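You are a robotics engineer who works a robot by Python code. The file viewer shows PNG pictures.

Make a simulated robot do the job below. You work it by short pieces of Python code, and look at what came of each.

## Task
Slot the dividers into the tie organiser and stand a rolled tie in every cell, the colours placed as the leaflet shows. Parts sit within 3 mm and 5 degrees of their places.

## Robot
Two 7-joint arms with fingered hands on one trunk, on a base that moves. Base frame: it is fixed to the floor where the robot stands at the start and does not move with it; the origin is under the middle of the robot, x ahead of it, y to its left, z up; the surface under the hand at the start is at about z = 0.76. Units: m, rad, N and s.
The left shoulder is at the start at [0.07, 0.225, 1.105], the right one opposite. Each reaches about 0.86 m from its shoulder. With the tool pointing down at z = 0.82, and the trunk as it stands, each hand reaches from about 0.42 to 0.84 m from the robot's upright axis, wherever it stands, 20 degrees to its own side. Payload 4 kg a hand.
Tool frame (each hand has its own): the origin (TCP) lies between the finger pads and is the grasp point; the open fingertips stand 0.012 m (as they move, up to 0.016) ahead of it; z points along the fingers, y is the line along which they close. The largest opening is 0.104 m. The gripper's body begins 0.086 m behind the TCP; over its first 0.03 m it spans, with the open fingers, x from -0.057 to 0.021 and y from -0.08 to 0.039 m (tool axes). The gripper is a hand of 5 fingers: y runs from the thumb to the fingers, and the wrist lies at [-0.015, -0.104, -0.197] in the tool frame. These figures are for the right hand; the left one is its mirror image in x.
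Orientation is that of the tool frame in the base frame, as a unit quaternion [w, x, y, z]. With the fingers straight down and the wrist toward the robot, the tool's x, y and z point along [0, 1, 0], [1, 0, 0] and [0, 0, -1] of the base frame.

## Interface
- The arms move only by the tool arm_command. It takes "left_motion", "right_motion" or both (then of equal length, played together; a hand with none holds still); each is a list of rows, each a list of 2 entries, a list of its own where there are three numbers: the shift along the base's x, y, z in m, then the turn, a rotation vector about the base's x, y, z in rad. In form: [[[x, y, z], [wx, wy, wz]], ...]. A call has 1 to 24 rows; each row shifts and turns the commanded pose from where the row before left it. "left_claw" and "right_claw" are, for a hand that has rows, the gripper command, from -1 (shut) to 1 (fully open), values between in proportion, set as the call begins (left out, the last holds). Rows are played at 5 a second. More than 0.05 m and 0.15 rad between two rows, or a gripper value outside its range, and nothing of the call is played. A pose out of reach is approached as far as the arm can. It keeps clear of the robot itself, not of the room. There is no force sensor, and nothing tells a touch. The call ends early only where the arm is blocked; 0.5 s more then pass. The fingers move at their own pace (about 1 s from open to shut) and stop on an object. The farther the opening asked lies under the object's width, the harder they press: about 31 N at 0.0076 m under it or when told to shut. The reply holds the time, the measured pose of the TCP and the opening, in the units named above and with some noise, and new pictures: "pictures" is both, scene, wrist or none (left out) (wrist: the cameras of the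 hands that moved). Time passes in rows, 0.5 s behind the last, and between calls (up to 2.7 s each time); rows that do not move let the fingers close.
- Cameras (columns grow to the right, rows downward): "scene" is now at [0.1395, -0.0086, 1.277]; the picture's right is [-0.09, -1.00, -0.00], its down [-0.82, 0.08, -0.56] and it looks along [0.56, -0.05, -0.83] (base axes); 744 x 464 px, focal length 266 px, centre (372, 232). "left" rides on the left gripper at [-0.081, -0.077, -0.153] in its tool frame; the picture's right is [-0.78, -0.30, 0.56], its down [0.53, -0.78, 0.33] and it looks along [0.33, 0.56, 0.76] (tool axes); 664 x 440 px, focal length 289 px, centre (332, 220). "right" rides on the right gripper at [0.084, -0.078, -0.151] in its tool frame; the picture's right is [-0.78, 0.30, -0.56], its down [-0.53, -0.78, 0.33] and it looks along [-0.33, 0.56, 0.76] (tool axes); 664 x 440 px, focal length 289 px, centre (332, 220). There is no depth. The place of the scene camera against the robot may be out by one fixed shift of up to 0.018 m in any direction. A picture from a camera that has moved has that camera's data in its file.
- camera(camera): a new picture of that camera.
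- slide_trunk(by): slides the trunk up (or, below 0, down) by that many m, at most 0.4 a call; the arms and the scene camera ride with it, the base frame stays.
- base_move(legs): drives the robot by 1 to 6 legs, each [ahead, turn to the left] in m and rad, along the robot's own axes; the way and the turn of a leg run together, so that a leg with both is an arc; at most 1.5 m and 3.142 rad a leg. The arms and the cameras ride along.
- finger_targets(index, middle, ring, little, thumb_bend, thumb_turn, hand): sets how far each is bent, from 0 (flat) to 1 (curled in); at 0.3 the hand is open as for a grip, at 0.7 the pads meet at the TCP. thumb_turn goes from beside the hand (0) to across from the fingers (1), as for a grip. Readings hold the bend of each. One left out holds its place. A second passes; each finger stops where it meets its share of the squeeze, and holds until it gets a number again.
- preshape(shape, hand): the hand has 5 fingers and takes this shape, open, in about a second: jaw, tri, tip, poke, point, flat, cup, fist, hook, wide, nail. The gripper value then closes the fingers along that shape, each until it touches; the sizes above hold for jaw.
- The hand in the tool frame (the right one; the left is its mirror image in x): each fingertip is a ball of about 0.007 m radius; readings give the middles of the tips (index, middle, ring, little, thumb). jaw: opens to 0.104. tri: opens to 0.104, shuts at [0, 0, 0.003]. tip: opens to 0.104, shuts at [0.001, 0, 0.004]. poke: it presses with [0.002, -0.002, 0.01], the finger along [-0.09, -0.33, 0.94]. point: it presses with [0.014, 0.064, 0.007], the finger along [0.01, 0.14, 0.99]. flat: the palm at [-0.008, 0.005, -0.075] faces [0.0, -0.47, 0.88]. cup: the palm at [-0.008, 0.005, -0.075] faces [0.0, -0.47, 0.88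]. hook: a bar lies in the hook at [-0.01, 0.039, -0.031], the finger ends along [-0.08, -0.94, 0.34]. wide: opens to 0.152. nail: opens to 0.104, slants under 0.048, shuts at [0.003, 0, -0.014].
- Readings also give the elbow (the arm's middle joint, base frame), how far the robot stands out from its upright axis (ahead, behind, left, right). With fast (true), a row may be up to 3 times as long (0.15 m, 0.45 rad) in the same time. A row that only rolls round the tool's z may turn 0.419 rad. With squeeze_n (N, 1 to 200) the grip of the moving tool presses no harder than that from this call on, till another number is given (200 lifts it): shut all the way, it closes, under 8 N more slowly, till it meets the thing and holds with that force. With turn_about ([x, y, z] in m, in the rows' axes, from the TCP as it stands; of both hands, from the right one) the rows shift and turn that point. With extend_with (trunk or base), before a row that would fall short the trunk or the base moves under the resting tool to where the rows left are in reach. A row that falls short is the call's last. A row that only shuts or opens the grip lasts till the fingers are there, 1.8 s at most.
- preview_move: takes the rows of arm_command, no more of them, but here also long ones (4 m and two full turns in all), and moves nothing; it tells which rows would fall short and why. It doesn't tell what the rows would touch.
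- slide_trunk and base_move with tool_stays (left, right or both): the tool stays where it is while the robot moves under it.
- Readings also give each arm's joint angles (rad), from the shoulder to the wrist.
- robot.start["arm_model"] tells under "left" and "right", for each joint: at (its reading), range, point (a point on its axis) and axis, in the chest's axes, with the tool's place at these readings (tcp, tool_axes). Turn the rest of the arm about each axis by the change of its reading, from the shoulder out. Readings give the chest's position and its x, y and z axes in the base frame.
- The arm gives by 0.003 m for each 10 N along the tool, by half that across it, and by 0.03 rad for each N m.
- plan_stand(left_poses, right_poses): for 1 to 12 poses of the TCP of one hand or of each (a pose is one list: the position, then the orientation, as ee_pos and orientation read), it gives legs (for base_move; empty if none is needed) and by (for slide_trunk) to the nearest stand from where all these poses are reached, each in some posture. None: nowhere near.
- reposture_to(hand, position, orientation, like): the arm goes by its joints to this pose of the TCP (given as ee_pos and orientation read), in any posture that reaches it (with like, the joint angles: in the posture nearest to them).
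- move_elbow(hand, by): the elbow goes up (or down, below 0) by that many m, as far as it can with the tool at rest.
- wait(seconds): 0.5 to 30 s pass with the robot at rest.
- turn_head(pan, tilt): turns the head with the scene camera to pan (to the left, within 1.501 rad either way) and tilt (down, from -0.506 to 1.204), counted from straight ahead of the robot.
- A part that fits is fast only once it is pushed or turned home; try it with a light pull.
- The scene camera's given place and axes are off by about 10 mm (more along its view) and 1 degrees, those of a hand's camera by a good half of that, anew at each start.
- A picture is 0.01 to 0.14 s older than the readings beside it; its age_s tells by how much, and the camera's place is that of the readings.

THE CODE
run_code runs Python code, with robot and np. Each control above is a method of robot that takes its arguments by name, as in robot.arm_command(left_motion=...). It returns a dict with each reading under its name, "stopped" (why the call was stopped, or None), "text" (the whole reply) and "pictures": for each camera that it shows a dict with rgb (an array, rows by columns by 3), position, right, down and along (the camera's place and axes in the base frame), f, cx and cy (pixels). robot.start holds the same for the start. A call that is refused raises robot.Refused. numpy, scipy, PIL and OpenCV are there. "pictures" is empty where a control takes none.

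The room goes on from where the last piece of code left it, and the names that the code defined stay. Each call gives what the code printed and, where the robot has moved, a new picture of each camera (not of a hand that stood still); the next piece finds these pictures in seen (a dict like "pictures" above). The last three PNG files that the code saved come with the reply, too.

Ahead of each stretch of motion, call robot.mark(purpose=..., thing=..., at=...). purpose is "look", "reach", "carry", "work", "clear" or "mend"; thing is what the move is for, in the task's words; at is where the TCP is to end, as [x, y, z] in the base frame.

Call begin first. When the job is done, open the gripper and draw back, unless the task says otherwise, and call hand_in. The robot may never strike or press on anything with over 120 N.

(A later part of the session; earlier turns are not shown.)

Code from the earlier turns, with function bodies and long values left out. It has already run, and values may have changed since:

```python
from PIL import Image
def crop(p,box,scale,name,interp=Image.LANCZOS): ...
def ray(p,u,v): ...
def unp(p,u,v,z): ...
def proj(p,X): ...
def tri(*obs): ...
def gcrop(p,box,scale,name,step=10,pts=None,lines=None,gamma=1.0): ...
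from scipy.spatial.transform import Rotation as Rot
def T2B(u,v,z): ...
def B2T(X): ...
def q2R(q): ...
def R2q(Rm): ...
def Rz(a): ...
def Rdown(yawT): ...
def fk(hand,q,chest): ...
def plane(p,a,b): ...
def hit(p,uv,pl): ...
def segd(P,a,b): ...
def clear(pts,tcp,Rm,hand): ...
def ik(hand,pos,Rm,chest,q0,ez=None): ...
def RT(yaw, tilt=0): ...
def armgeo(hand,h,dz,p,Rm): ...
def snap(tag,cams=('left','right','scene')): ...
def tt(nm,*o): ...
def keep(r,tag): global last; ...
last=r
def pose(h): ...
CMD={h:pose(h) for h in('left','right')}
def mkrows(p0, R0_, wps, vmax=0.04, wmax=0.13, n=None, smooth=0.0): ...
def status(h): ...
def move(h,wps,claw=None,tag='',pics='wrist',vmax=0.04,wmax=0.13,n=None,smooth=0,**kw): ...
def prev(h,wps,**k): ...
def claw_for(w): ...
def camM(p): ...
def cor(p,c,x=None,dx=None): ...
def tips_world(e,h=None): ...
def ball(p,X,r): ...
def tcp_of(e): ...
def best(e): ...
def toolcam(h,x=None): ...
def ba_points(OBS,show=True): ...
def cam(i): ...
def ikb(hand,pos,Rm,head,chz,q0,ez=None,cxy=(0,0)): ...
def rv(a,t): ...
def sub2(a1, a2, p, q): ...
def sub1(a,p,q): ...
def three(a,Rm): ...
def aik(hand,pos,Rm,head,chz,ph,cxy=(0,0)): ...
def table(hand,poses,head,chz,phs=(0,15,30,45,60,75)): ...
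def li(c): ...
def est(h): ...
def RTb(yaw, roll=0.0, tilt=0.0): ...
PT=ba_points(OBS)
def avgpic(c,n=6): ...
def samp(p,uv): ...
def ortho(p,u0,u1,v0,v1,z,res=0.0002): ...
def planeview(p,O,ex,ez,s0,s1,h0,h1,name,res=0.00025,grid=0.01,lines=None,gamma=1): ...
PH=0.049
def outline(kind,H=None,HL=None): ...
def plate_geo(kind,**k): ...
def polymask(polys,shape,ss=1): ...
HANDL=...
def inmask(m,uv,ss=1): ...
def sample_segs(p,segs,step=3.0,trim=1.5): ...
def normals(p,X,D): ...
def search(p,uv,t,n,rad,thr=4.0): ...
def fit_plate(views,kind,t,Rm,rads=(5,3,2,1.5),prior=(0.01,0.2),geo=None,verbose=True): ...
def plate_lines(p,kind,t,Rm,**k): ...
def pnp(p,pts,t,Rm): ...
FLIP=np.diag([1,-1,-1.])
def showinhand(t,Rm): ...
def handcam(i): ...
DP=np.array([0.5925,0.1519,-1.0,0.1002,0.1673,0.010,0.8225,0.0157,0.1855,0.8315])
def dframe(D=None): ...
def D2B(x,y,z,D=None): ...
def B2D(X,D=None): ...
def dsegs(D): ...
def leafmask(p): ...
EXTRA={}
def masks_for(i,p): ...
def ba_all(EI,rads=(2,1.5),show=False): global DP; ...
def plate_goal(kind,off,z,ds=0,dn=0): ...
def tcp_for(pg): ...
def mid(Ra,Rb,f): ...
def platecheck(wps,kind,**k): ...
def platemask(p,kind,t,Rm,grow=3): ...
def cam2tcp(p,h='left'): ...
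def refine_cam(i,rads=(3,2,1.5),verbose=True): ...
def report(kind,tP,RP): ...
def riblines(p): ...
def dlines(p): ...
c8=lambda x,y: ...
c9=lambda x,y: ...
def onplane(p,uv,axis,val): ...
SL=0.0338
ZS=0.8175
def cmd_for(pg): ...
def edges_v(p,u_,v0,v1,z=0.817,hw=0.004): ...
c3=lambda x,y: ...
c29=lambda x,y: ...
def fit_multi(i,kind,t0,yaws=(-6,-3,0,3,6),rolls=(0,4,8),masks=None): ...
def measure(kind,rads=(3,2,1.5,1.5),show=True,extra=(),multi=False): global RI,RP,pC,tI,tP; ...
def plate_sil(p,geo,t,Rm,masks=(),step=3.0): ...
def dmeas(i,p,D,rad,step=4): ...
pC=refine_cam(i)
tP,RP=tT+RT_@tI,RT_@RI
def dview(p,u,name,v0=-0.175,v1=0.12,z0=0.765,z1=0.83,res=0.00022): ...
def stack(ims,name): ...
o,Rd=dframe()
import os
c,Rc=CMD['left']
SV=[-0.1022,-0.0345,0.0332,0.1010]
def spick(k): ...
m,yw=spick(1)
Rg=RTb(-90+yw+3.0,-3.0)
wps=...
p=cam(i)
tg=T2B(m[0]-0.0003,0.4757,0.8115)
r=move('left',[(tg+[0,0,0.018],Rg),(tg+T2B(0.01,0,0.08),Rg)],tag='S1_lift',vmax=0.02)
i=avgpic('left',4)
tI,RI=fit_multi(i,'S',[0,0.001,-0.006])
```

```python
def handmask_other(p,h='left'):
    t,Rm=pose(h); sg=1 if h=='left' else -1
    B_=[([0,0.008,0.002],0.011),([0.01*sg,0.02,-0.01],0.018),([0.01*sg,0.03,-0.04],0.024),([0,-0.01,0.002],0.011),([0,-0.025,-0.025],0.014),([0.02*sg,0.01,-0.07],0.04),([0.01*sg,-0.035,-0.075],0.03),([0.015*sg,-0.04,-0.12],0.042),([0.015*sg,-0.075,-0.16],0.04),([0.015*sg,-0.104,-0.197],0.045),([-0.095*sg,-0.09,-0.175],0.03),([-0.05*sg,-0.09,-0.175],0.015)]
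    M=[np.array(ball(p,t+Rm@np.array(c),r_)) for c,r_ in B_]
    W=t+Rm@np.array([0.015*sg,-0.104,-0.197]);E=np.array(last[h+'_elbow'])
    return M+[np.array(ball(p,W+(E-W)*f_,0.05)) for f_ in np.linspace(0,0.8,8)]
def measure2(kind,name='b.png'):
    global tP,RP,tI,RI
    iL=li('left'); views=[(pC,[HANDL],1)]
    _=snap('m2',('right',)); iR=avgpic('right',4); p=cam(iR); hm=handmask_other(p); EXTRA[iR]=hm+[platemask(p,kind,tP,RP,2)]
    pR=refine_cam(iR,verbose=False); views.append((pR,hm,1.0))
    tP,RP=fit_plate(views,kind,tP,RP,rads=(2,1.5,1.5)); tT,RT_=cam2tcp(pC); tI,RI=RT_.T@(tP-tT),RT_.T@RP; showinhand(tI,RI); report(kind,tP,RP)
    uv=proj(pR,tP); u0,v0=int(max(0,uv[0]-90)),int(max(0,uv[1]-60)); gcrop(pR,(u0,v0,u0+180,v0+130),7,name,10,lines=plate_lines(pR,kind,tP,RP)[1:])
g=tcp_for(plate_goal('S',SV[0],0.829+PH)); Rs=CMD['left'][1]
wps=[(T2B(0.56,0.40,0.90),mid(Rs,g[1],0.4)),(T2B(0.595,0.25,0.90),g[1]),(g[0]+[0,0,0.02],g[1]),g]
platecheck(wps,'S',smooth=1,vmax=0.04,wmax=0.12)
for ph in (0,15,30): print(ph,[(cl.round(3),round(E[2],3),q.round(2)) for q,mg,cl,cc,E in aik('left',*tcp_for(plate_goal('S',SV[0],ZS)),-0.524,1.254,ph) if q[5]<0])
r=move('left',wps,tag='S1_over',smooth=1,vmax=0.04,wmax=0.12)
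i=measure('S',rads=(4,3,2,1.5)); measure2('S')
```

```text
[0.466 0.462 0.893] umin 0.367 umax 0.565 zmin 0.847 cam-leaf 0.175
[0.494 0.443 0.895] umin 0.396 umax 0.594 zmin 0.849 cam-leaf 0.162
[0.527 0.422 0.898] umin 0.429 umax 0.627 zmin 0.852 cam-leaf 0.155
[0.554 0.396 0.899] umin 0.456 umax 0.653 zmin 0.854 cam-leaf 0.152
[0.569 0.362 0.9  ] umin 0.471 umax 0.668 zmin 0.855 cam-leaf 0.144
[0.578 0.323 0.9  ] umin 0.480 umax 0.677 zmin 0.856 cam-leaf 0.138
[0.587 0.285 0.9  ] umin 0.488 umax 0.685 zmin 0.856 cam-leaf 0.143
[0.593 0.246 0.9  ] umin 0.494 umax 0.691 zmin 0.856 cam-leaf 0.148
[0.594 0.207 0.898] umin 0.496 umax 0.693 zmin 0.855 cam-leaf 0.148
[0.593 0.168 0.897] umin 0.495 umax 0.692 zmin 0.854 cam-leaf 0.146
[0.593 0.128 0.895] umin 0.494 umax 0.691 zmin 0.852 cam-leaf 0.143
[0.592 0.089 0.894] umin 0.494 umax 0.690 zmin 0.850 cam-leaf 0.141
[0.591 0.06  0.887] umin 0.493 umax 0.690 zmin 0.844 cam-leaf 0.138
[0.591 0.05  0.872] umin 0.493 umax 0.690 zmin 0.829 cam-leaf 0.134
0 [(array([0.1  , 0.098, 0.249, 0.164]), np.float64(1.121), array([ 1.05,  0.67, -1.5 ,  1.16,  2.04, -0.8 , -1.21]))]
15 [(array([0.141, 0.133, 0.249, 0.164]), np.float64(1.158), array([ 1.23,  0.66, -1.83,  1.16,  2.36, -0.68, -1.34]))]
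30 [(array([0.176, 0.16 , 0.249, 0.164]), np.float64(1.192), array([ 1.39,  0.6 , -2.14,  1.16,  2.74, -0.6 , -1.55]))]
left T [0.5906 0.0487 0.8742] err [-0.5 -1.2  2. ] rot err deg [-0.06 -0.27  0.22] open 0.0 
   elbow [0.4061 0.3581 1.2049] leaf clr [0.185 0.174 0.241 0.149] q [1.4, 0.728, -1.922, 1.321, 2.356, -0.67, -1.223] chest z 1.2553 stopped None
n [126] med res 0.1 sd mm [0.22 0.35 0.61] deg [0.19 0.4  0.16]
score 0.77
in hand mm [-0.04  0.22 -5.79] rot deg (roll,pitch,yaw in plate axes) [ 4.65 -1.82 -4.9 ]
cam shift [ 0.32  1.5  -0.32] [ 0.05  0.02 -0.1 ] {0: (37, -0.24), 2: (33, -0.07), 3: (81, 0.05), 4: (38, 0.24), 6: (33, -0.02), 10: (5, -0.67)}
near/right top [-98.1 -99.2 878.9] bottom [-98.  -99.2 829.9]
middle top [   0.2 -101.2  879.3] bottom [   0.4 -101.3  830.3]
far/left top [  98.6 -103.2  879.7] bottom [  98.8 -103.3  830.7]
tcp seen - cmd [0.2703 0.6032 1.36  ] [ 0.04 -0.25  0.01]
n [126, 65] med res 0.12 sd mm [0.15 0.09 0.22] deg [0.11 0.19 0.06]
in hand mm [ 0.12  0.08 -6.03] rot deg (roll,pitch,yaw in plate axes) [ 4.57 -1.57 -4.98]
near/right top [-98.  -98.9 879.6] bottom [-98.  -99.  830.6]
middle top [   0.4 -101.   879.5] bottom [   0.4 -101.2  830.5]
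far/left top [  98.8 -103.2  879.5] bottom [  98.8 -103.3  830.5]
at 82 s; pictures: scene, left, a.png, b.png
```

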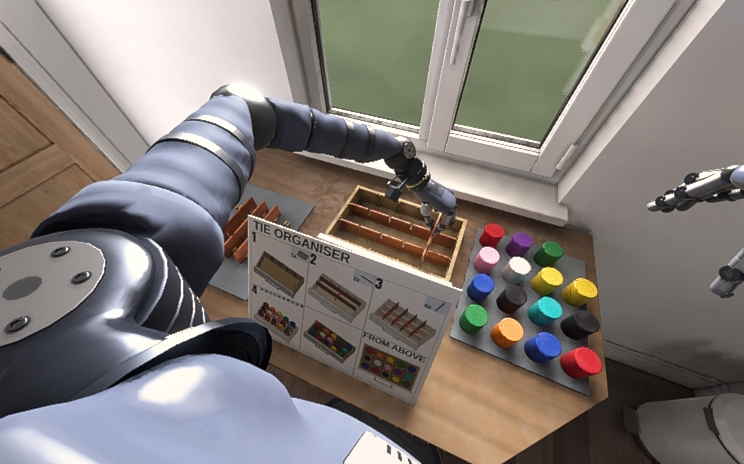

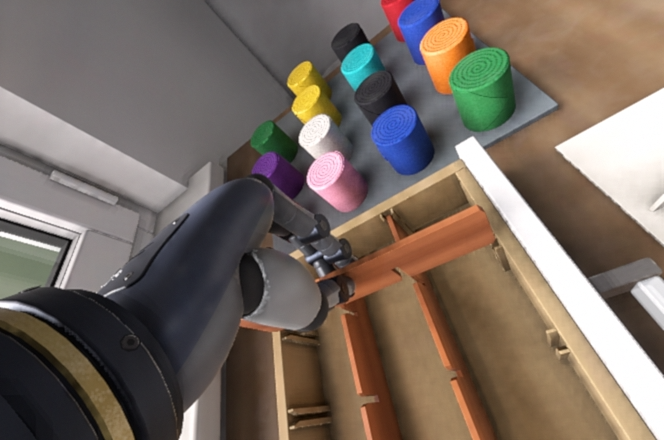

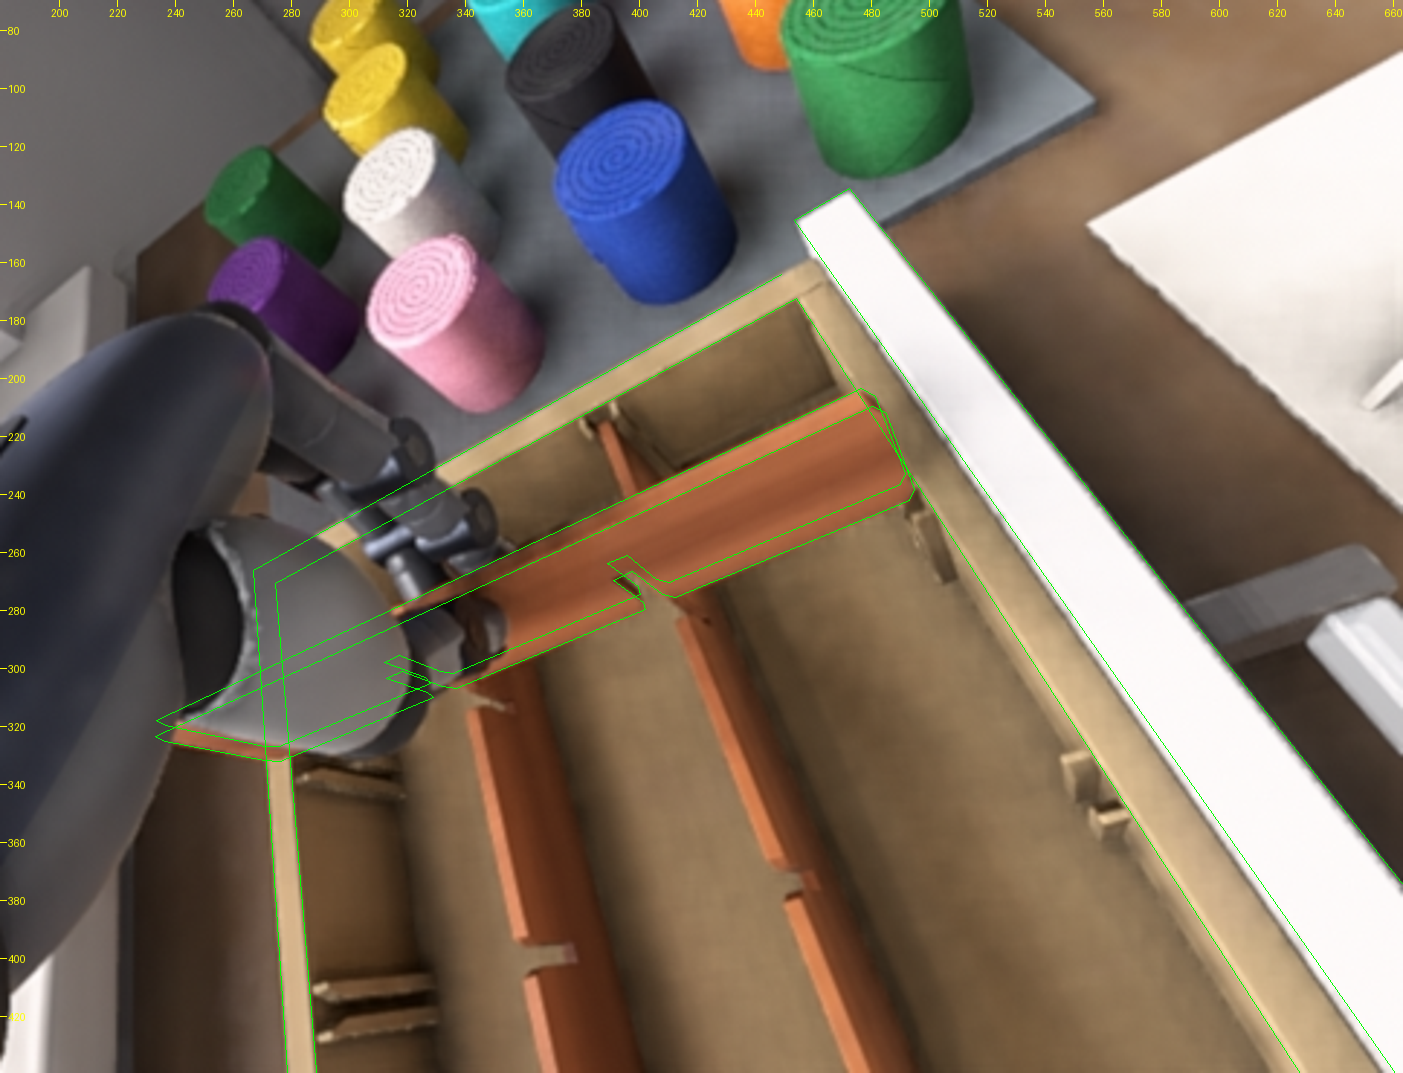

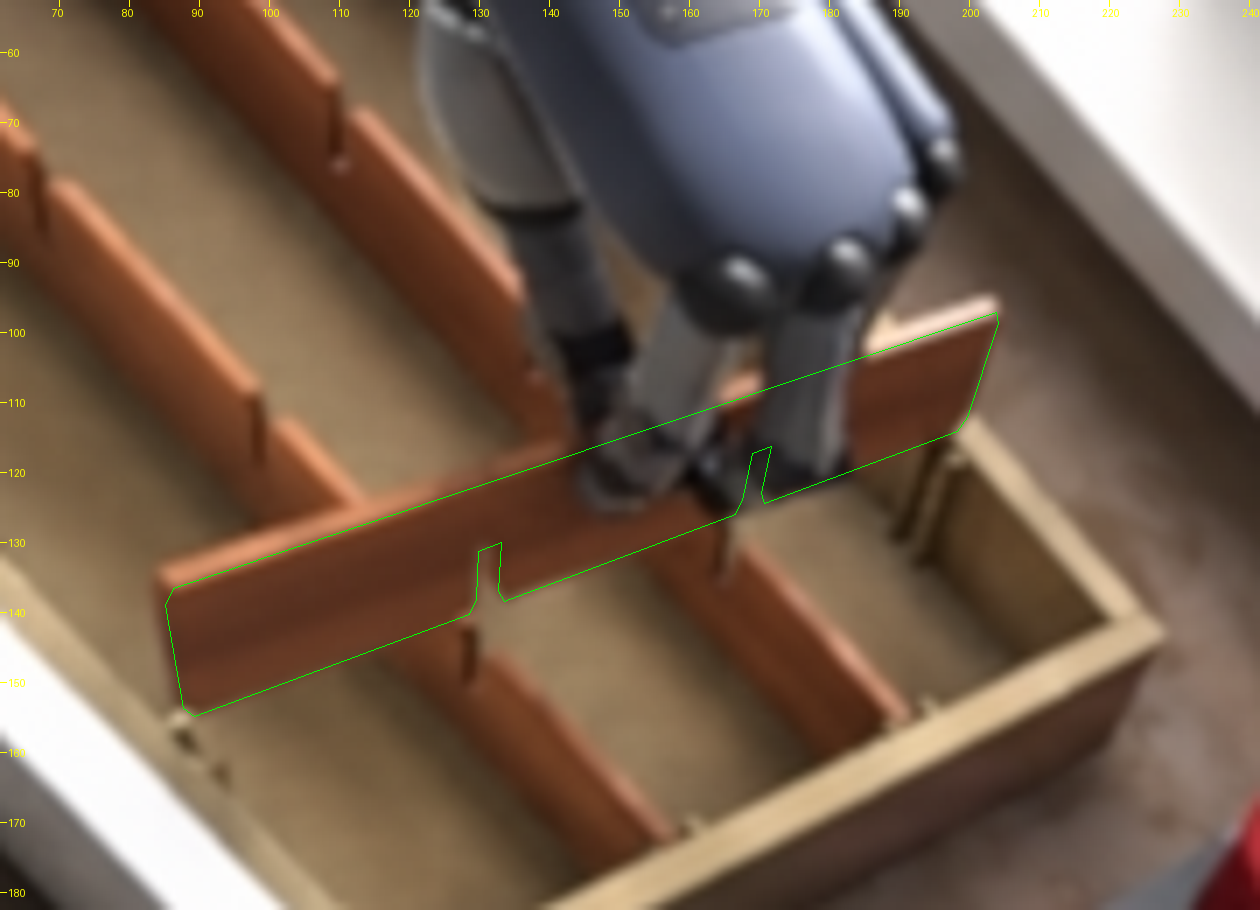

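```python
o,Rd=dframe()
def topview(p,z,name,u0=-0.115,u1=0.115,v0=-0.125,v1=-0.015,res=0.00018,lines=None):
    return planeview(p,D2B(0,0,z),Rd[:,0],Rd[:,1],u0,u1,v0,v1,name,res=res,gamma=0.75,lines=lines)
ln=[[(-0.11,v),(0.11,v)] for v in SV]+[[(u,-0.17),(u,0.17)] for u in (-SL,SL)]
_=topview(pC,0.8178,'a.png',lines=ln); _=topview(pC,0.8212,'b.png',lines=ln)
```

```text
at 82 s; pictures: a.png, b.png
```

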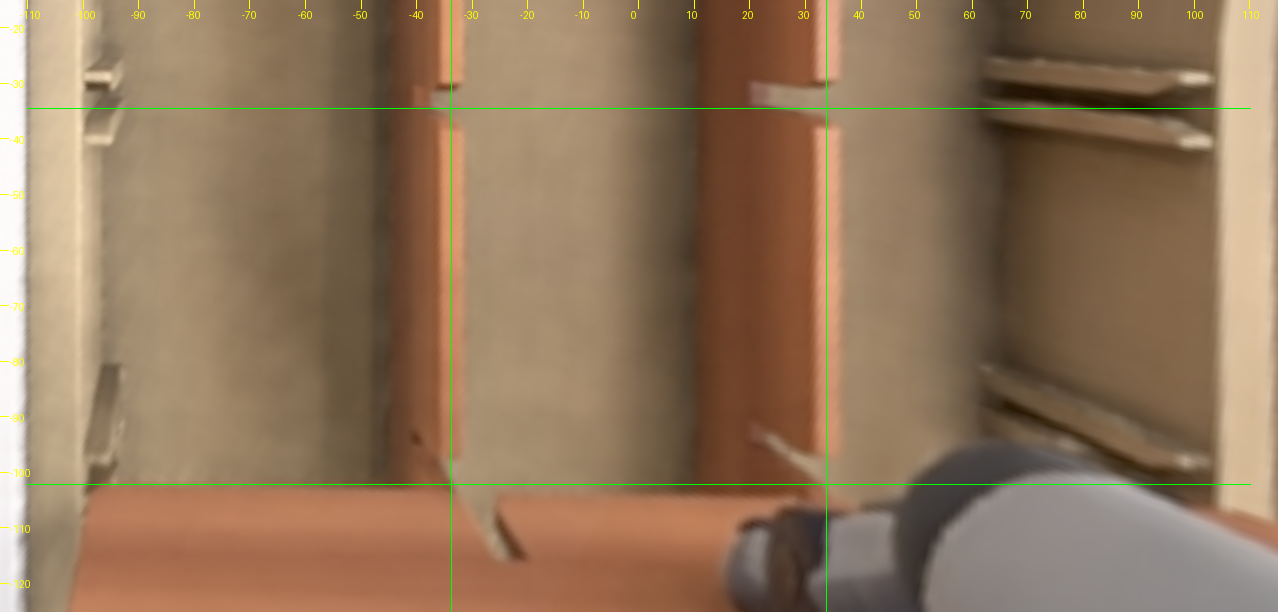

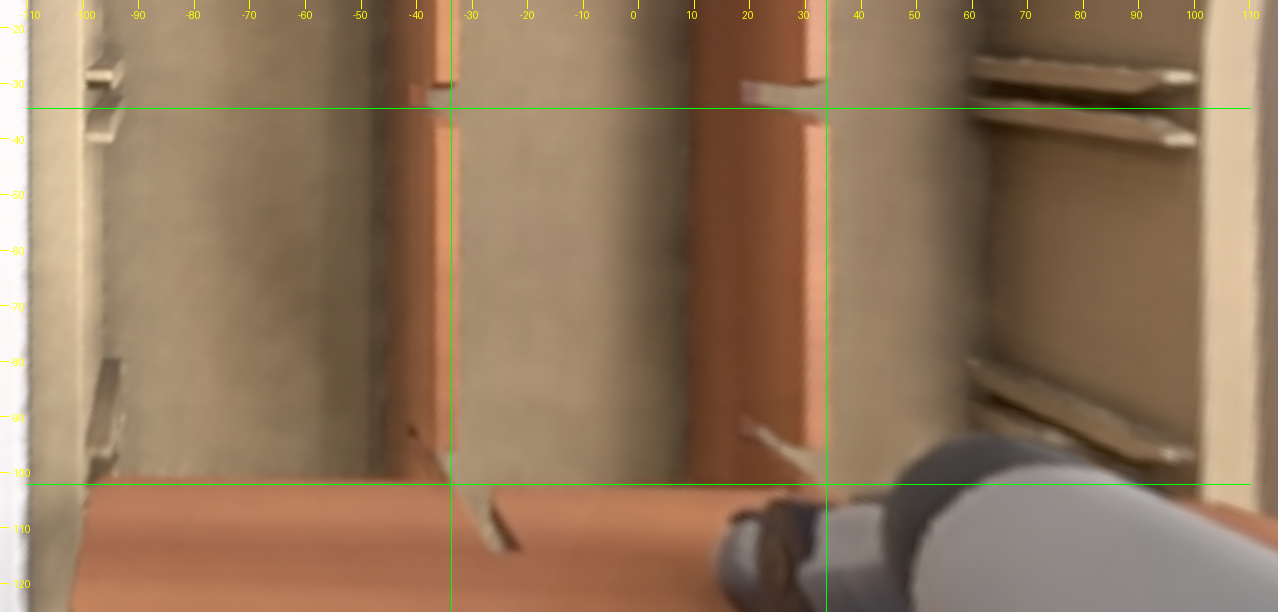

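```python
SV=[-0.1018,-0.0341,0.0336,0.1013]
g=cmd_for(plate_goal('S',SV[0],0.8248+PH))
r=move('left',[g],tag='S1_al',n=3)
i=measure('S'); measure2('S')
```

```text
left T [0.5898 0.048  0.8675] err [-0.8 -1.1  1.1] rot err deg [-0.38  0.12  0.21] open 0.0 
   elbow [0.4036 0.3537 1.1991] leaf clr [0.182 0.17  0.24  0.148] q [1.384, 0.726, -1.92, 1.318, 2.356, -0.651, -1.213] chest z 1.2553 stopped None
n [127] med res 0.09 sd mm [0.23 0.35 0.58] deg [0.2  0.42 0.17]
score 0.79
in hand mm [-0.05  0.46 -5.51] rot deg (roll,pitch,yaw in plate axes) [ 4.83 -2.14 -4.83]
cam shift [-0.06  0.78 -0.38] [ 0.03  0.04 -0.1 ] {0: (38, -0.26), 2: (33, -0.07), 3: (78, 0.05), 4: (39, 0.25), 6: (33, 0.01), 10: (5, -0.54)}
near/right top [ -99.1 -102.4  872.1] bottom [ -99.  -102.4  823.1]
middle top [  -0.7 -102.   872.3] bottom [  -0.6 -102.1  823.3]
far/left top [  97.7 -101.7  872.5] bottom [  97.8 -101.8  823.5]
tcp seen - cmd [-0.3549  0.7723  0.3394] [-0.31  0.19  0.03]
n [126, 60] med res 0.12 sd mm [0.16 0.09 0.23] deg [0.11 0.2  0.06]
in hand mm [ 0.16  0.23 -5.9 ] rot deg (roll,pitch,yaw in plate axes) [ 4.69 -1.73 -4.96]
near/right top [ -98.9 -101.8  873.1] bottom [ -99.1 -102.   824.1]
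middle top [  -0.5 -101.8  872.7] bottom [  -0.7 -102.   823.7]
far/left top [  97.9 -101.7  872.2] bottom [  97.7 -101.9  823.2]
at 83 s; pictures: scene, left, a.png, b.png
```

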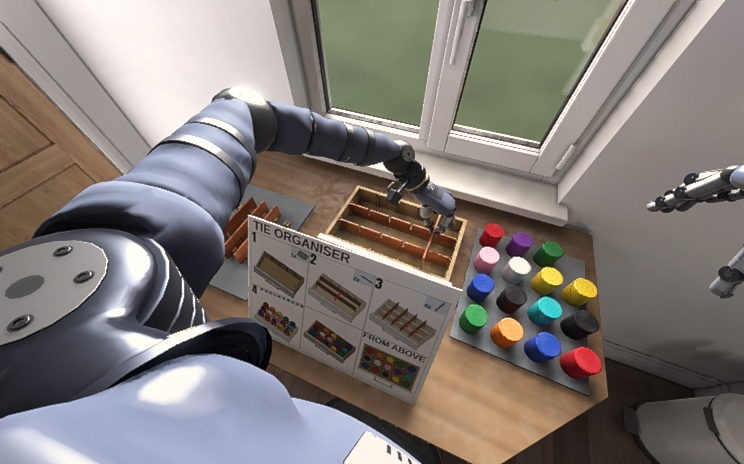

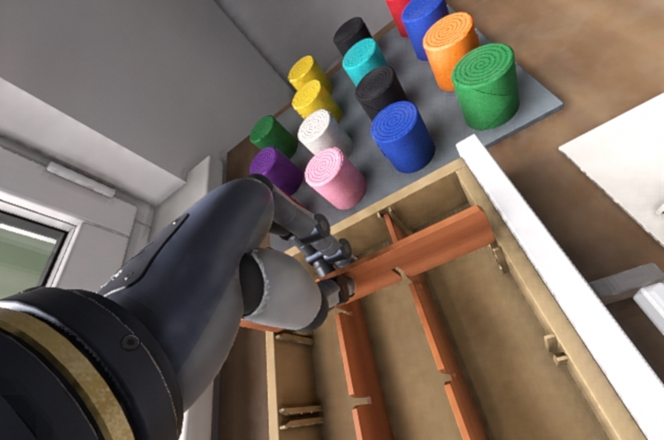

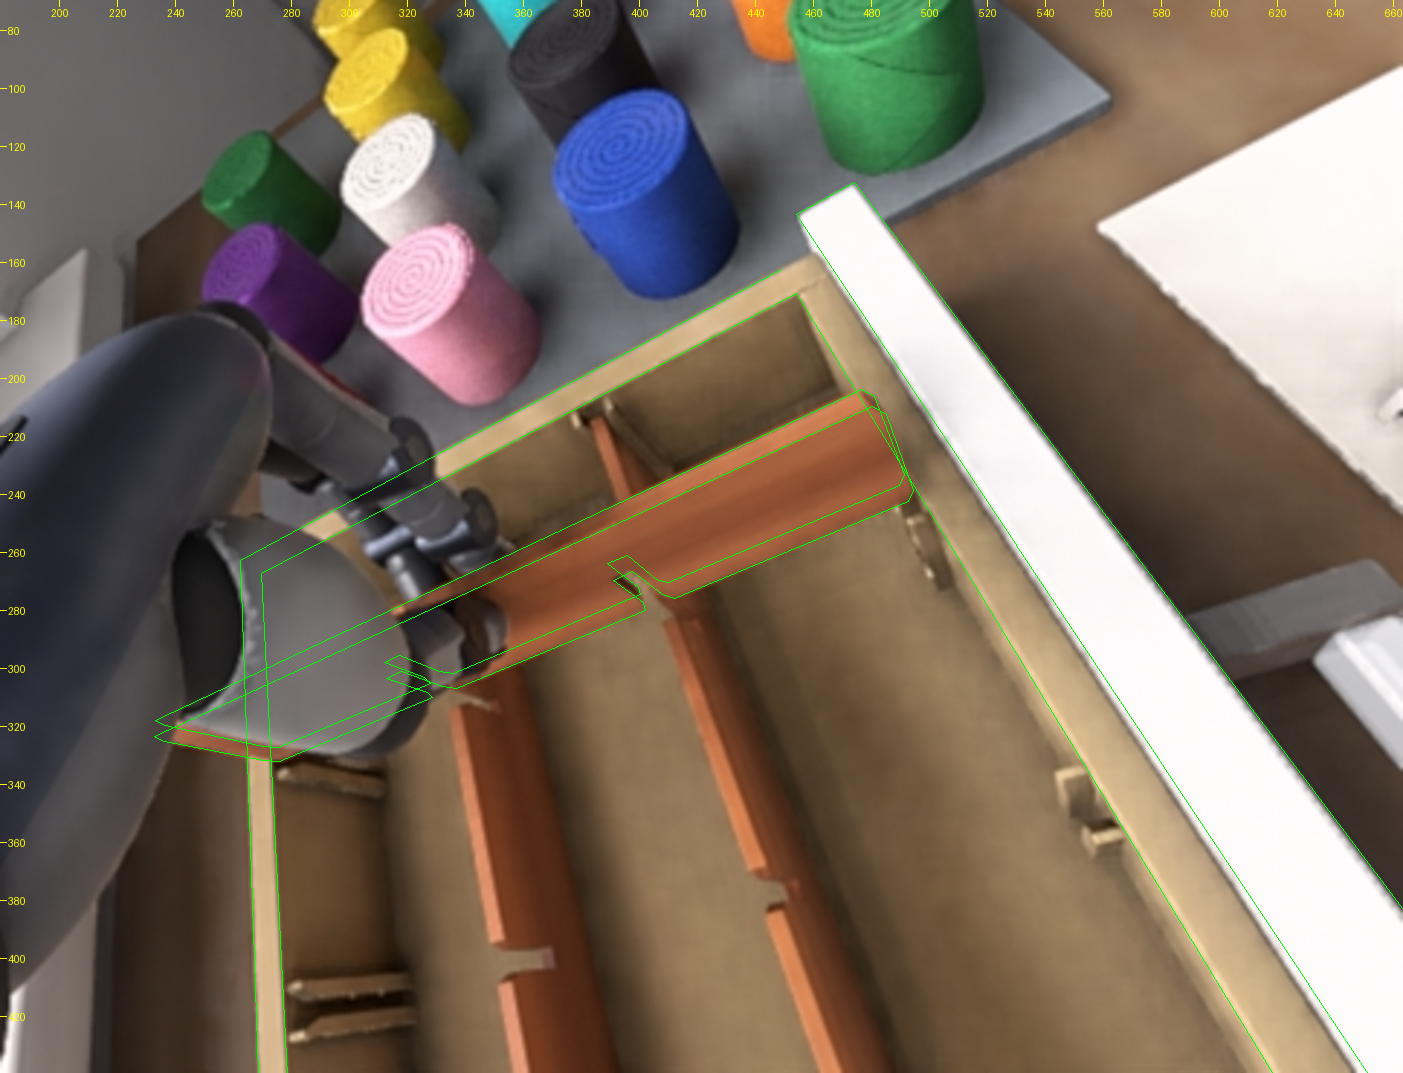

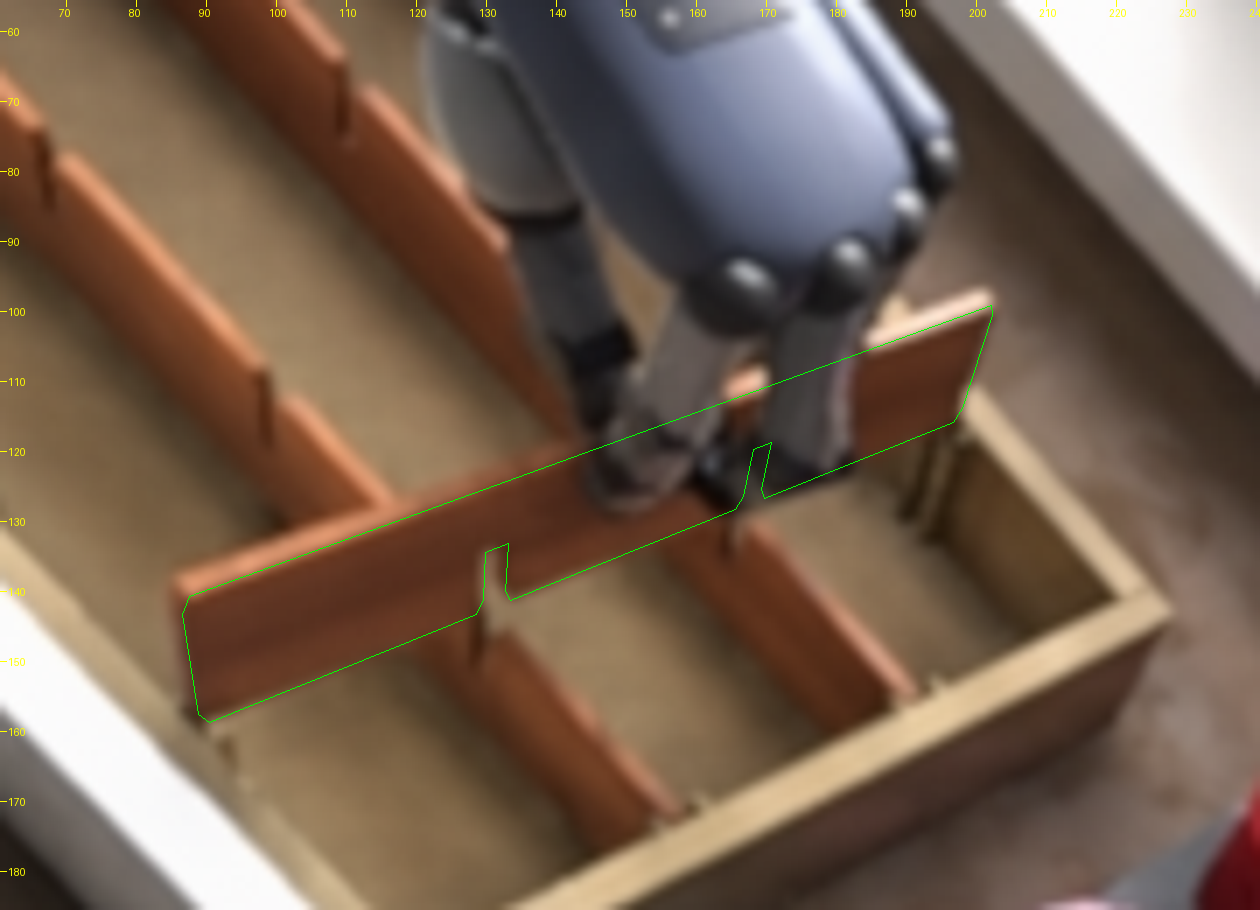

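```python
g0=cmd_for(plate_goal('S',SV[0],0.8232+PH)); g1=cmd_for(plate_goal('S',SV[0],0.787+PH))
r=move('left',[g0,g1],tag='S1_in1',vmax=0.006)
i=measure('S')
```

```text
left T [0.5914 0.0481 0.8309] err [ 0.2 -1.1  1.1] rot err deg [-0.44  0.07  0.14] open 0.0 
   elbow [0.4036 0.3486 1.1747] leaf clr [0.157 0.147 0.243 0.155] q [1.286, 0.691, -1.874, 1.236, 2.354, -0.641, -1.281] chest z 1.2553 stopped None
n [120] med res 0.12 sd mm [0.23 0.34 0.65] deg [0.19 0.36 0.15]
score 0.71
in hand mm [ -0.48  -1.86 -10.53] rot deg (roll,pitch,yaw in plate axes) [ 3.69 -1.64 -4.98]
cam shift [-0.57  0.82 -0.07] [ 0.06  0.02 -0.  ] {0: (41, -0.2), 2: (34, -0.03), 4: (31, 0.27), 6: (34, -0.07), 10: (6, -0.55)}
near/right top [-99.1 -98.9 840.9] bottom [-99.  -99.8 792. ]
middle top [ -0.7 -98.8 841.1] bottom [ -0.6 -99.7 792.1]
far/left top [ 97.7 -98.6 841.2] bottom [ 97.8 -99.5 792.2]
tcp seen - cmd [-0.2787  1.3898  0.9403] [-0.36  0.07  0.15]
at 85 s; pictures: scene, left, a.png
```

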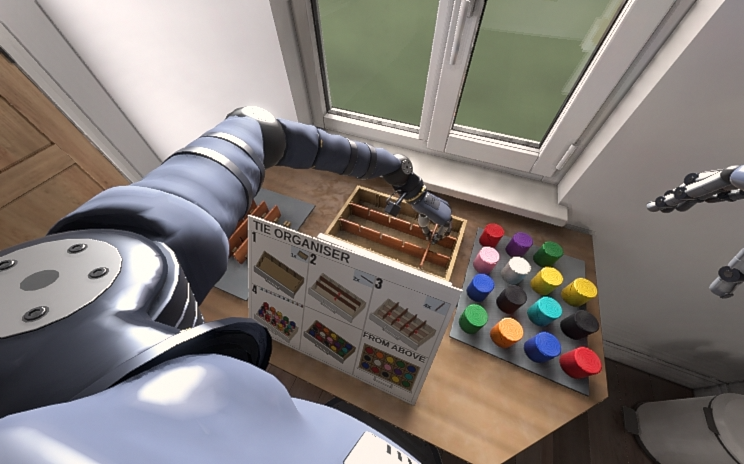

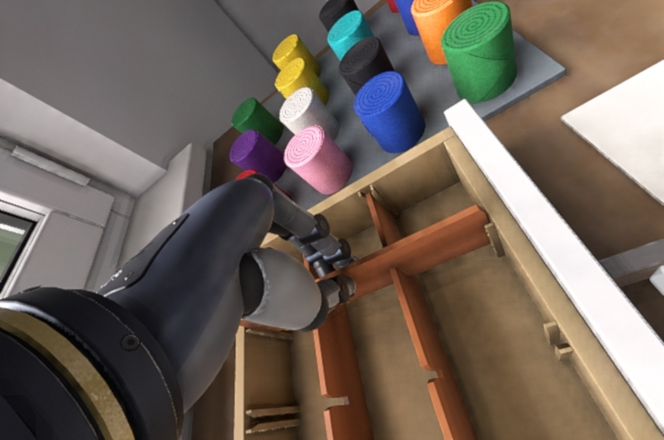

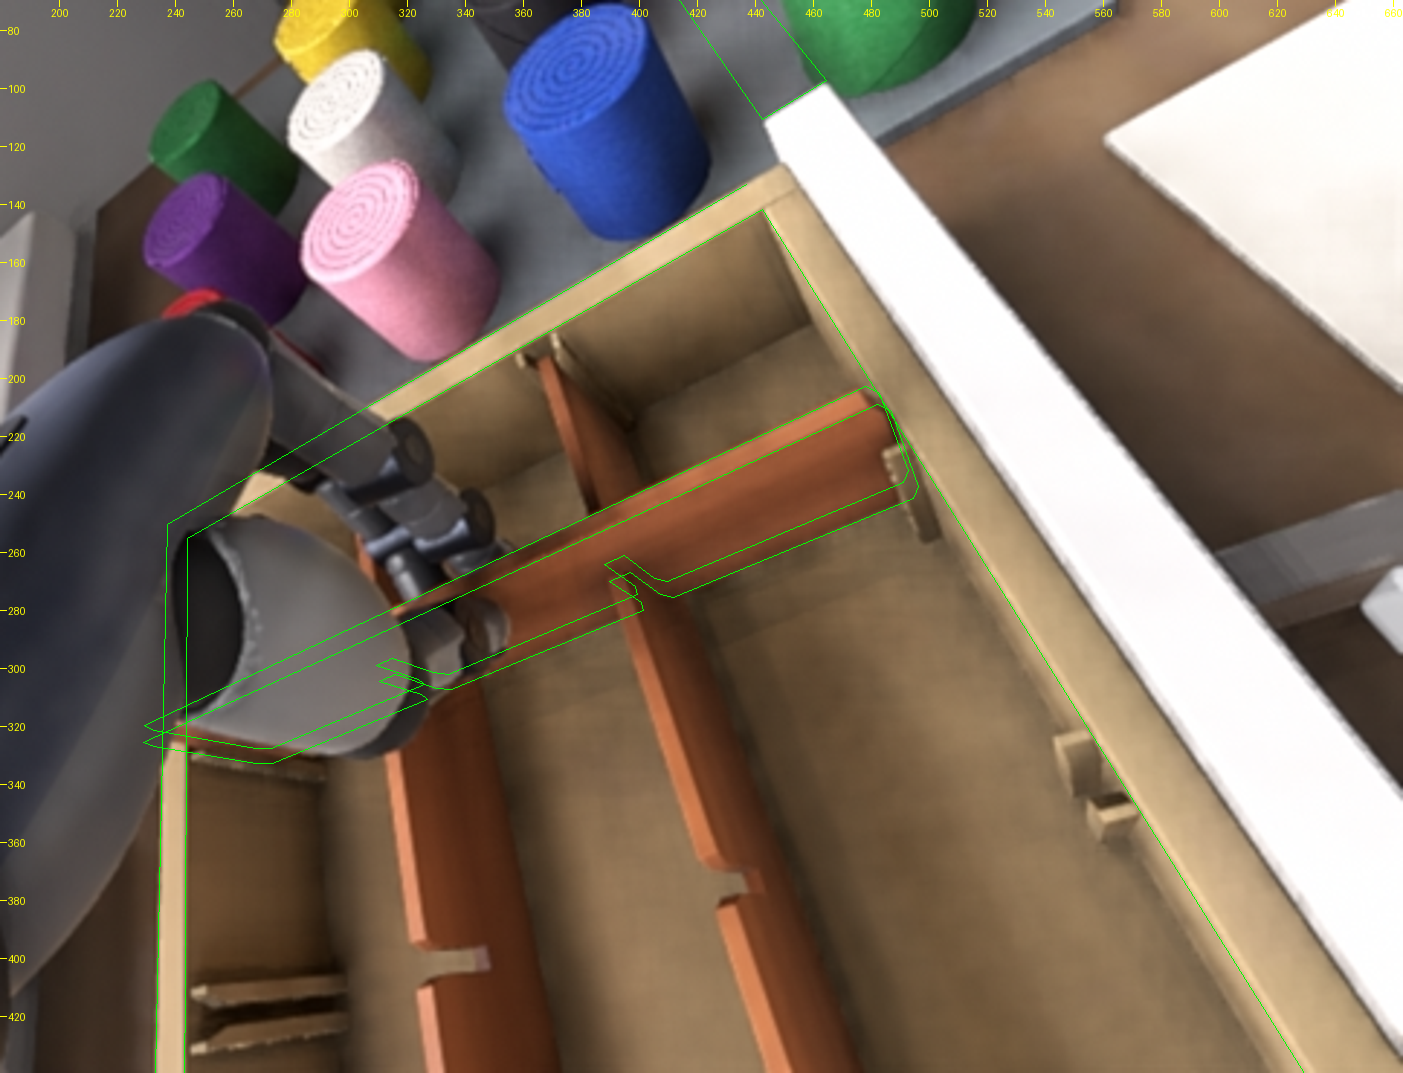

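```python
c,Rc=CMD['left']; robot.mark(purpose='work',thing='first short divider',at=(c-[0,0,0.0195]).tolist())
r=move('left',[(c-[0,0,0.0195],Rc)],tag='S1_home',vmax=0.006)
i=avgpic('left',4); EXTRA[i]=[platemask(handcam(i),'S',tI,RI,6)]; pC=refine_cam(i)
tg_,Rg_=plate_goal('S',SV[0],0.8178)
gcrop(pC,(220,120,560,400),4,'a.png',20,lines=plate_lines(pC,'S',tg_,Rg_)[:1])
```

```text
left T [0.5912 0.0481 0.8117] err [-0.  -1.1  1.4] rot err deg [-0.44  0.07  0.14] open 0.0 
   elbow [0.4026 0.34   1.1678] leaf clr [0.147 0.137 0.244 0.162] q [1.251, 0.665, -1.881, 1.185, 2.395, -0.63, -1.34] chest z 1.2555 stopped None
cam shift [-0.01  1.11  0.1 ] [ 0.07 -0.    0.04] {0: (21, -0.18), 2: (34, -0.02), 4: (15, 0.26), 6: (35, -0.13), 10: (7, -0.61)}
at 86 s; pictures: scene, left, a.png
```

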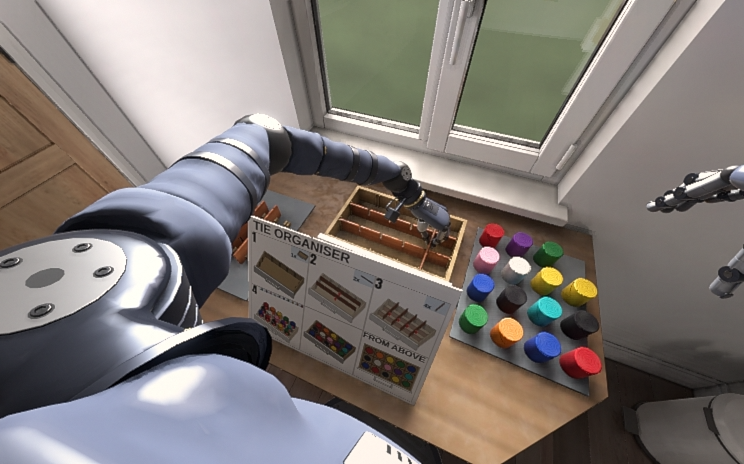

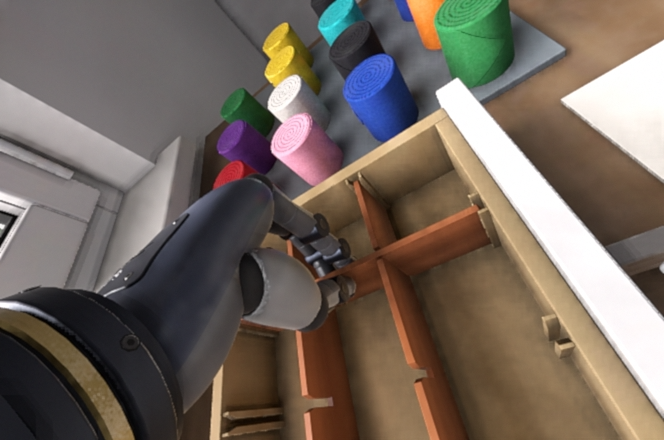

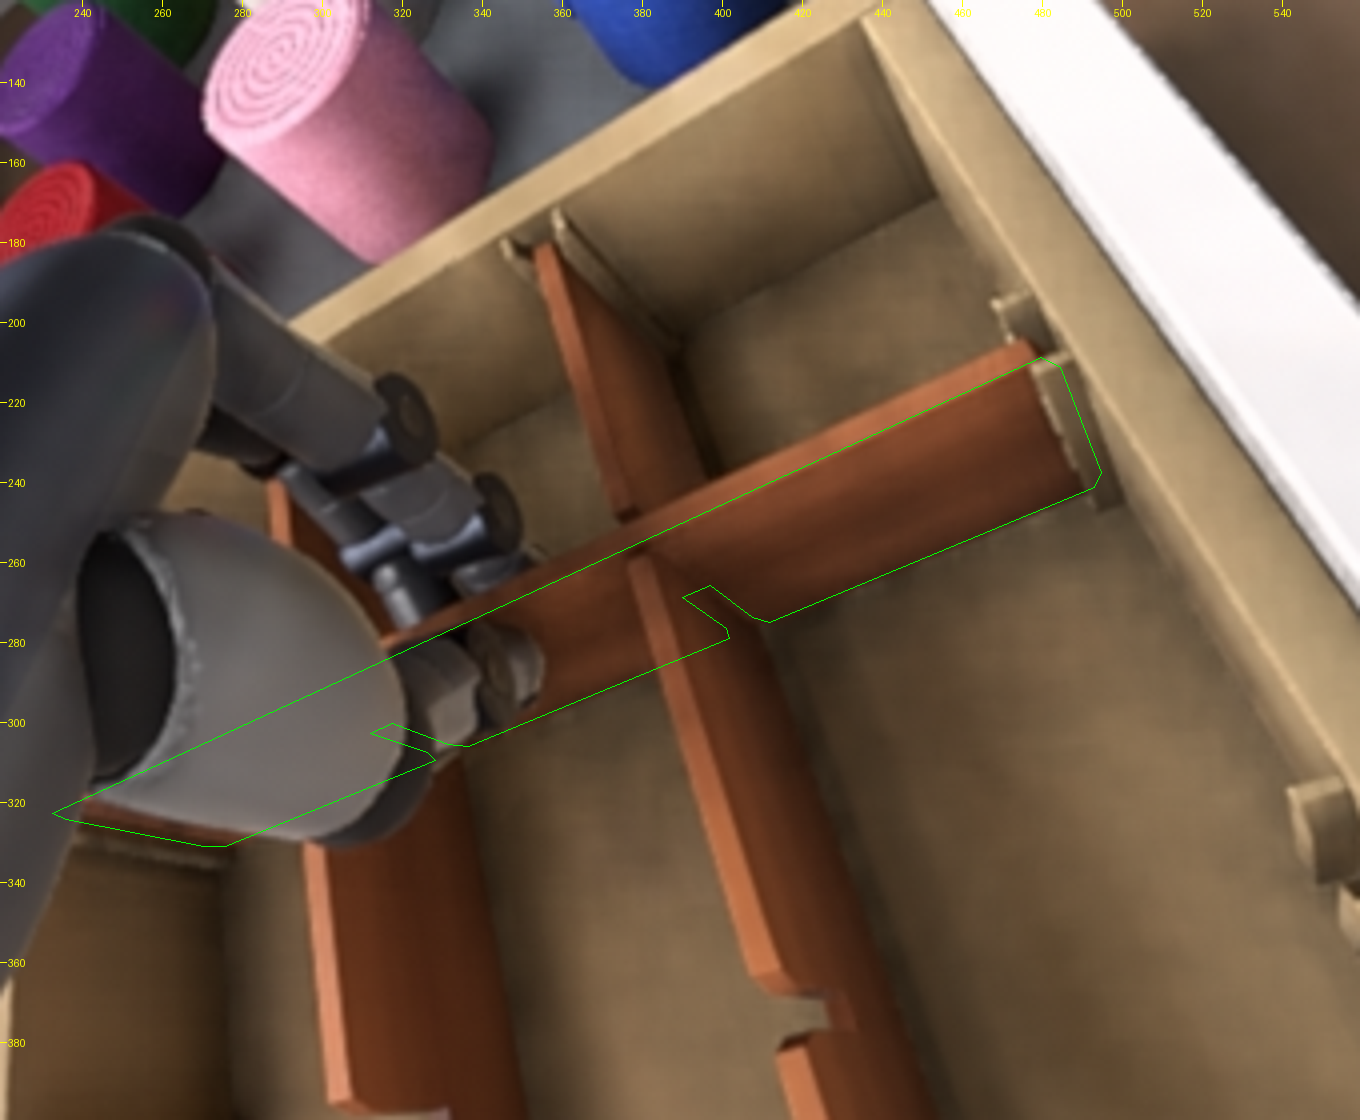

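```python
NAMES=['first','second','third','fourth']
def release_and_reach(k,vtop=None):
    global Rg,tg
    c,Rc=CMD['left']
    robot.mark(purpose='clear',thing=NAMES[k-2]+' short divider',at=(c+[0,0,0.05]).tolist())
    move('left',[(c+[0,0,0.0003],Rc)],claw=claw_for(0.016),tag='rel',n=2,pics=None)
    m,yw=spick(k); Rg=RTb(-90+yw+4.0,-3.0); tg=T2B(m[0]-0.0003,(vtop or m[1])+0.0003,0.8115)
    robot.mark(purpose='reach',thing=NAMES[k-1]+' short divider',at=tg.tolist())
    vc=B2T(c)[1]
    wps=[(c+[0,0,0.045],Rc),(T2B(0.59,max(vc+0.06,0.22),0.885),mid(Rc,Rg,0.4)),(T2B(0.545,0.42,0.885),Rg),(T2B(0.45,m[1]-0.005,0.875),Rg),(tg+[0,0,0.028],Rg)]
    return wps
def grab_and_carry(k):
    global tI,RI
    move('left',[(tg+[0,0,0.014],Rg),(tg,Rg)],tag='down',vmax=0.012,pics=None)
    r=move('left',[(tg,Rg)],claw=-1,tag='grip',n=2,pics=None); print(r['left_fingertips'])
    tI=np.array([0,0.0003,-0.0058]); RI=FLIP@Rot.from_rotvec(np.radians([4.7,-1.2,-4.9])).as_matrix()
    g=tcp_for(plate_goal('S',SV[k-1],0.828+PH)); v1=B2T(g[0])[1]
    robot.mark(purpose='carry',thing=NAMES[k-1]+' short divider',at=D2B(0,SV[k-1],0.811).tolist())
    move('left',[(tg+[0,0,0.02],Rg)],tag='lift',n=2,pics=None) if False else None
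    wps=[(tg+[0,0,0.07],Rg),(T2B(0.56,0.42,0.90),mid(Rg,g[1],0.4)),(T2B(0.593,max(v1+0.04,0.28),0.90),g[1]),(g[0]+[0,0,0.02],g[1]),g]
    rows=mkrows(tg,Rg,[(tg+[0,0,0.02],Rg)],n=2)+mkrows(tg+[0,0,0.02],Rg,wps,vmax=0.04,wmax=0.12,smooth=1)
    return rows,g
def play(h,rows,g,tag,pics='wrist',**kw):
    a={h+'_motion':rows}
    if pics: a['pictures']=pics
    r=keep(robot.arm_command(**a,**kw),tag); CMD[h]=g
    if r['stopped']: print('STOPPED',r['text'][:600])
    status(h); return r
wps=release_and_reach(2,0.5213)
r=move('left',wps,tag='S2_hover',smooth=1,vmax=0.042,wmax=0.13)
p=cam(li('left'))
for u_ in (0.36,0.39): print(u_,edges_v(p,u_,0.50,0.63))
print(B2T(est('left')[0]))
```

```text
left T [0.5913 0.0482 0.8119] err [ 0.  -0.9  1.3] rot err deg [-0.44  0.07  0.14] open 0.0151 
   elbow [0.4026 0.34   1.1678] leaf clr [0.147 0.137 0.244 0.162] q [1.251, 0.665, -1.881, 1.185, 2.393, -0.628, -1.34] chest z 1.2555 stopped None
left T [0.4322 0.5215 0.8383] err [-2.  -0.1 -1.2] rot err deg [-0.25  0.07  0.42] open 0.0151 
   elbow [0.2214 0.518  1.223 ] leaf clr [0.259 0.209 0.207 0.204] q [1.0, 1.452, -1.827, 0.972, 2.754, -1.25, -2.281] chest z 1.2565 stopped None
0.36 [(0.6166, 12.6), (0.6131, 2.8), (0.609, -7.2), (0.6072, 1.8), (0.6023, -4.6), (0.5797, 2.7), (0.5784, 2.6), (0.5733, 1.7), (0.5707, 2.3), (0.5673, 2.2), (0.563, -10.0), (0.5403, 2.8), (0.517, -5.7), (0.5021, 6.3)]
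0.39 [(0.6137, 6.5), (0.6096, -6.8), (0.5753, 1.8), (0.5721, 3.7), (0.57, 1.7), (0.5681, 1.5), (0.5637, -8.1), (0.5317, 1.7), (0.5177, -3.2)]
[0.4323 0.522  0.8378]
at 92 s; pictures: scene, left
```

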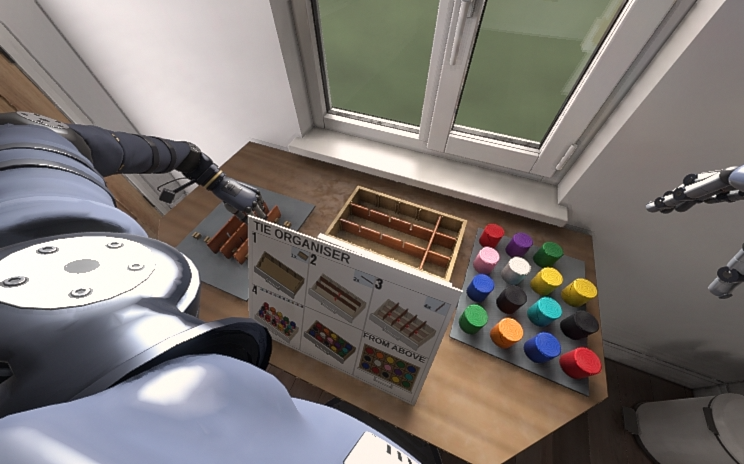

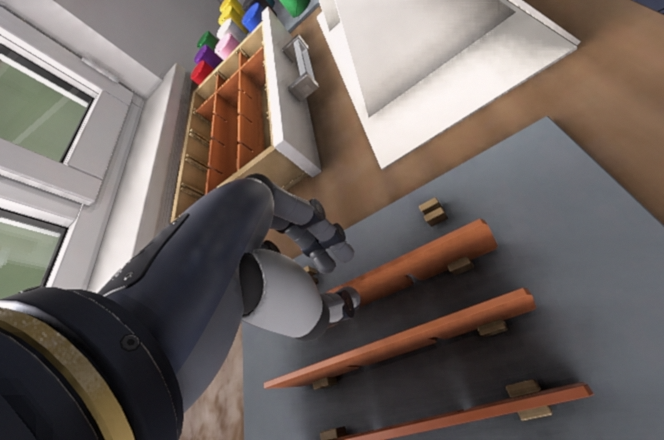

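```python
tg=tg+T2B(0.0007,-0.0003,0)
rows,g=grab_and_carry(2); print(len(rows))
r=play('left',rows,g,'S2_over'); print(r['left_fingertips'])
i=measure('S',rads=(4,3,2,1.5)); measure2('S')
```

```text
left T [0.4347 0.5202 0.8106] err [-0.3 -1.1 -0.9] rot err deg [-0.27  0.18  0.3 ] open 0.0151 
   elbow [0.2359 0.5047 1.1989] leaf clr [0.235 0.193 0.219 0.205] q [0.923, 1.372, -1.829, 0.873, 2.826, -1.248, -2.344] chest z 1.2565 stopped None
left T [0.4337 0.5199 0.8108] err [-1.2 -1.4 -0.7] rot err deg [-0.25  0.06  0.31] open 0.0 
   elbow [0.2399 0.5052 1.2021] leaf clr [0.236 0.193 0.218 0.204] q [0.922, 1.375, -1.829, 0.878, 2.826, -1.246, -2.344] chest z 1.2565 stopped None
[[-0.0076, 0.0066, 0.004], [0.0074, 0.0076, 0.0047], [0.0234, -0.0077, -0.0632], [0.0363, -0.0075, -0.068], [0.0004, -0.0051, 0.0025]]
17
left T [0.5925 0.1188 0.8719] err [0.5 1.1 0.7] rot err deg [-0.08  0.19  0.05] open 0.0 
   elbow [0.3746 0.4018 1.1972] leaf clr [0.172 0.158 0.243 0.151] q [1.323, 0.881, -1.803, 1.335, 2.307, -0.763, -1.295] chest z 1.2551 stopped None
[[-0.0076, 0.0066, 0.004], [0.0103, 0.0068, 0.0033], [0.0248, -0.0042, -0.0643], [0.0372, -0.0056, -0.0709], [0.0014, -0.0065, 0.0021]]
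n [106] med res 0.17 sd mm [0.37 0.59 1.02] deg [0.31 0.55 0.22]
scores [0.76, 0.76, 0.76, 0.76, 0.76]
n [129] med res 0.1 sd mm [0.21 0.37 0.54] deg [0.21 0.35 0.18]
score 0.76
in hand mm [-0.78  2.41 -6.11] rot deg (roll,pitch,yaw in plate axes) [ 7.27 -1.06 -1.71]
cam shift [-0.61  1.16  0.59] [ 0.05  0.06 -0.04] {0: (30, -0.24), 2: (35, 0.12), 3: (119, 0.81), 4: (34, 0.1), 6: (37, -0.14), 7: (141, -0.3), 10: (4, -0.31)}
near/right top [-99.1 -39.7 879. ] bottom [-99.6 -37.4 830.1]
middle top [ -0.8 -34.3 878.2] bottom [ -1.3 -32.  829.3]
far/left top [ 97.4 -28.9 877.4] bottom [ 96.9 -26.6 828.5]
tcp seen - cmd [-0.2127  1.9606  0.7358] [ 0.07  0.16 -0.02]
n [130, 69] med res 0.15 sd mm [0.13 0.12 0.19] deg [0.11 0.16 0.09]
in hand mm [-0.65  2.59 -5.42] rot deg (roll,pitch,yaw in plate axes) [ 7.28 -0.85 -1.71]
near/right top [-98.9 -39.9 878.7] bottom [-99.6 -37.6 829.8]
middle top [ -0.7 -34.5 877.6] bottom [ -1.4 -32.3 828.6]
far/left top [ 97.6 -29.1 876.4] bottom [ 96.9 -26.9 827.5]
at 98 s; pictures: scene, left, a.png, b.png
```

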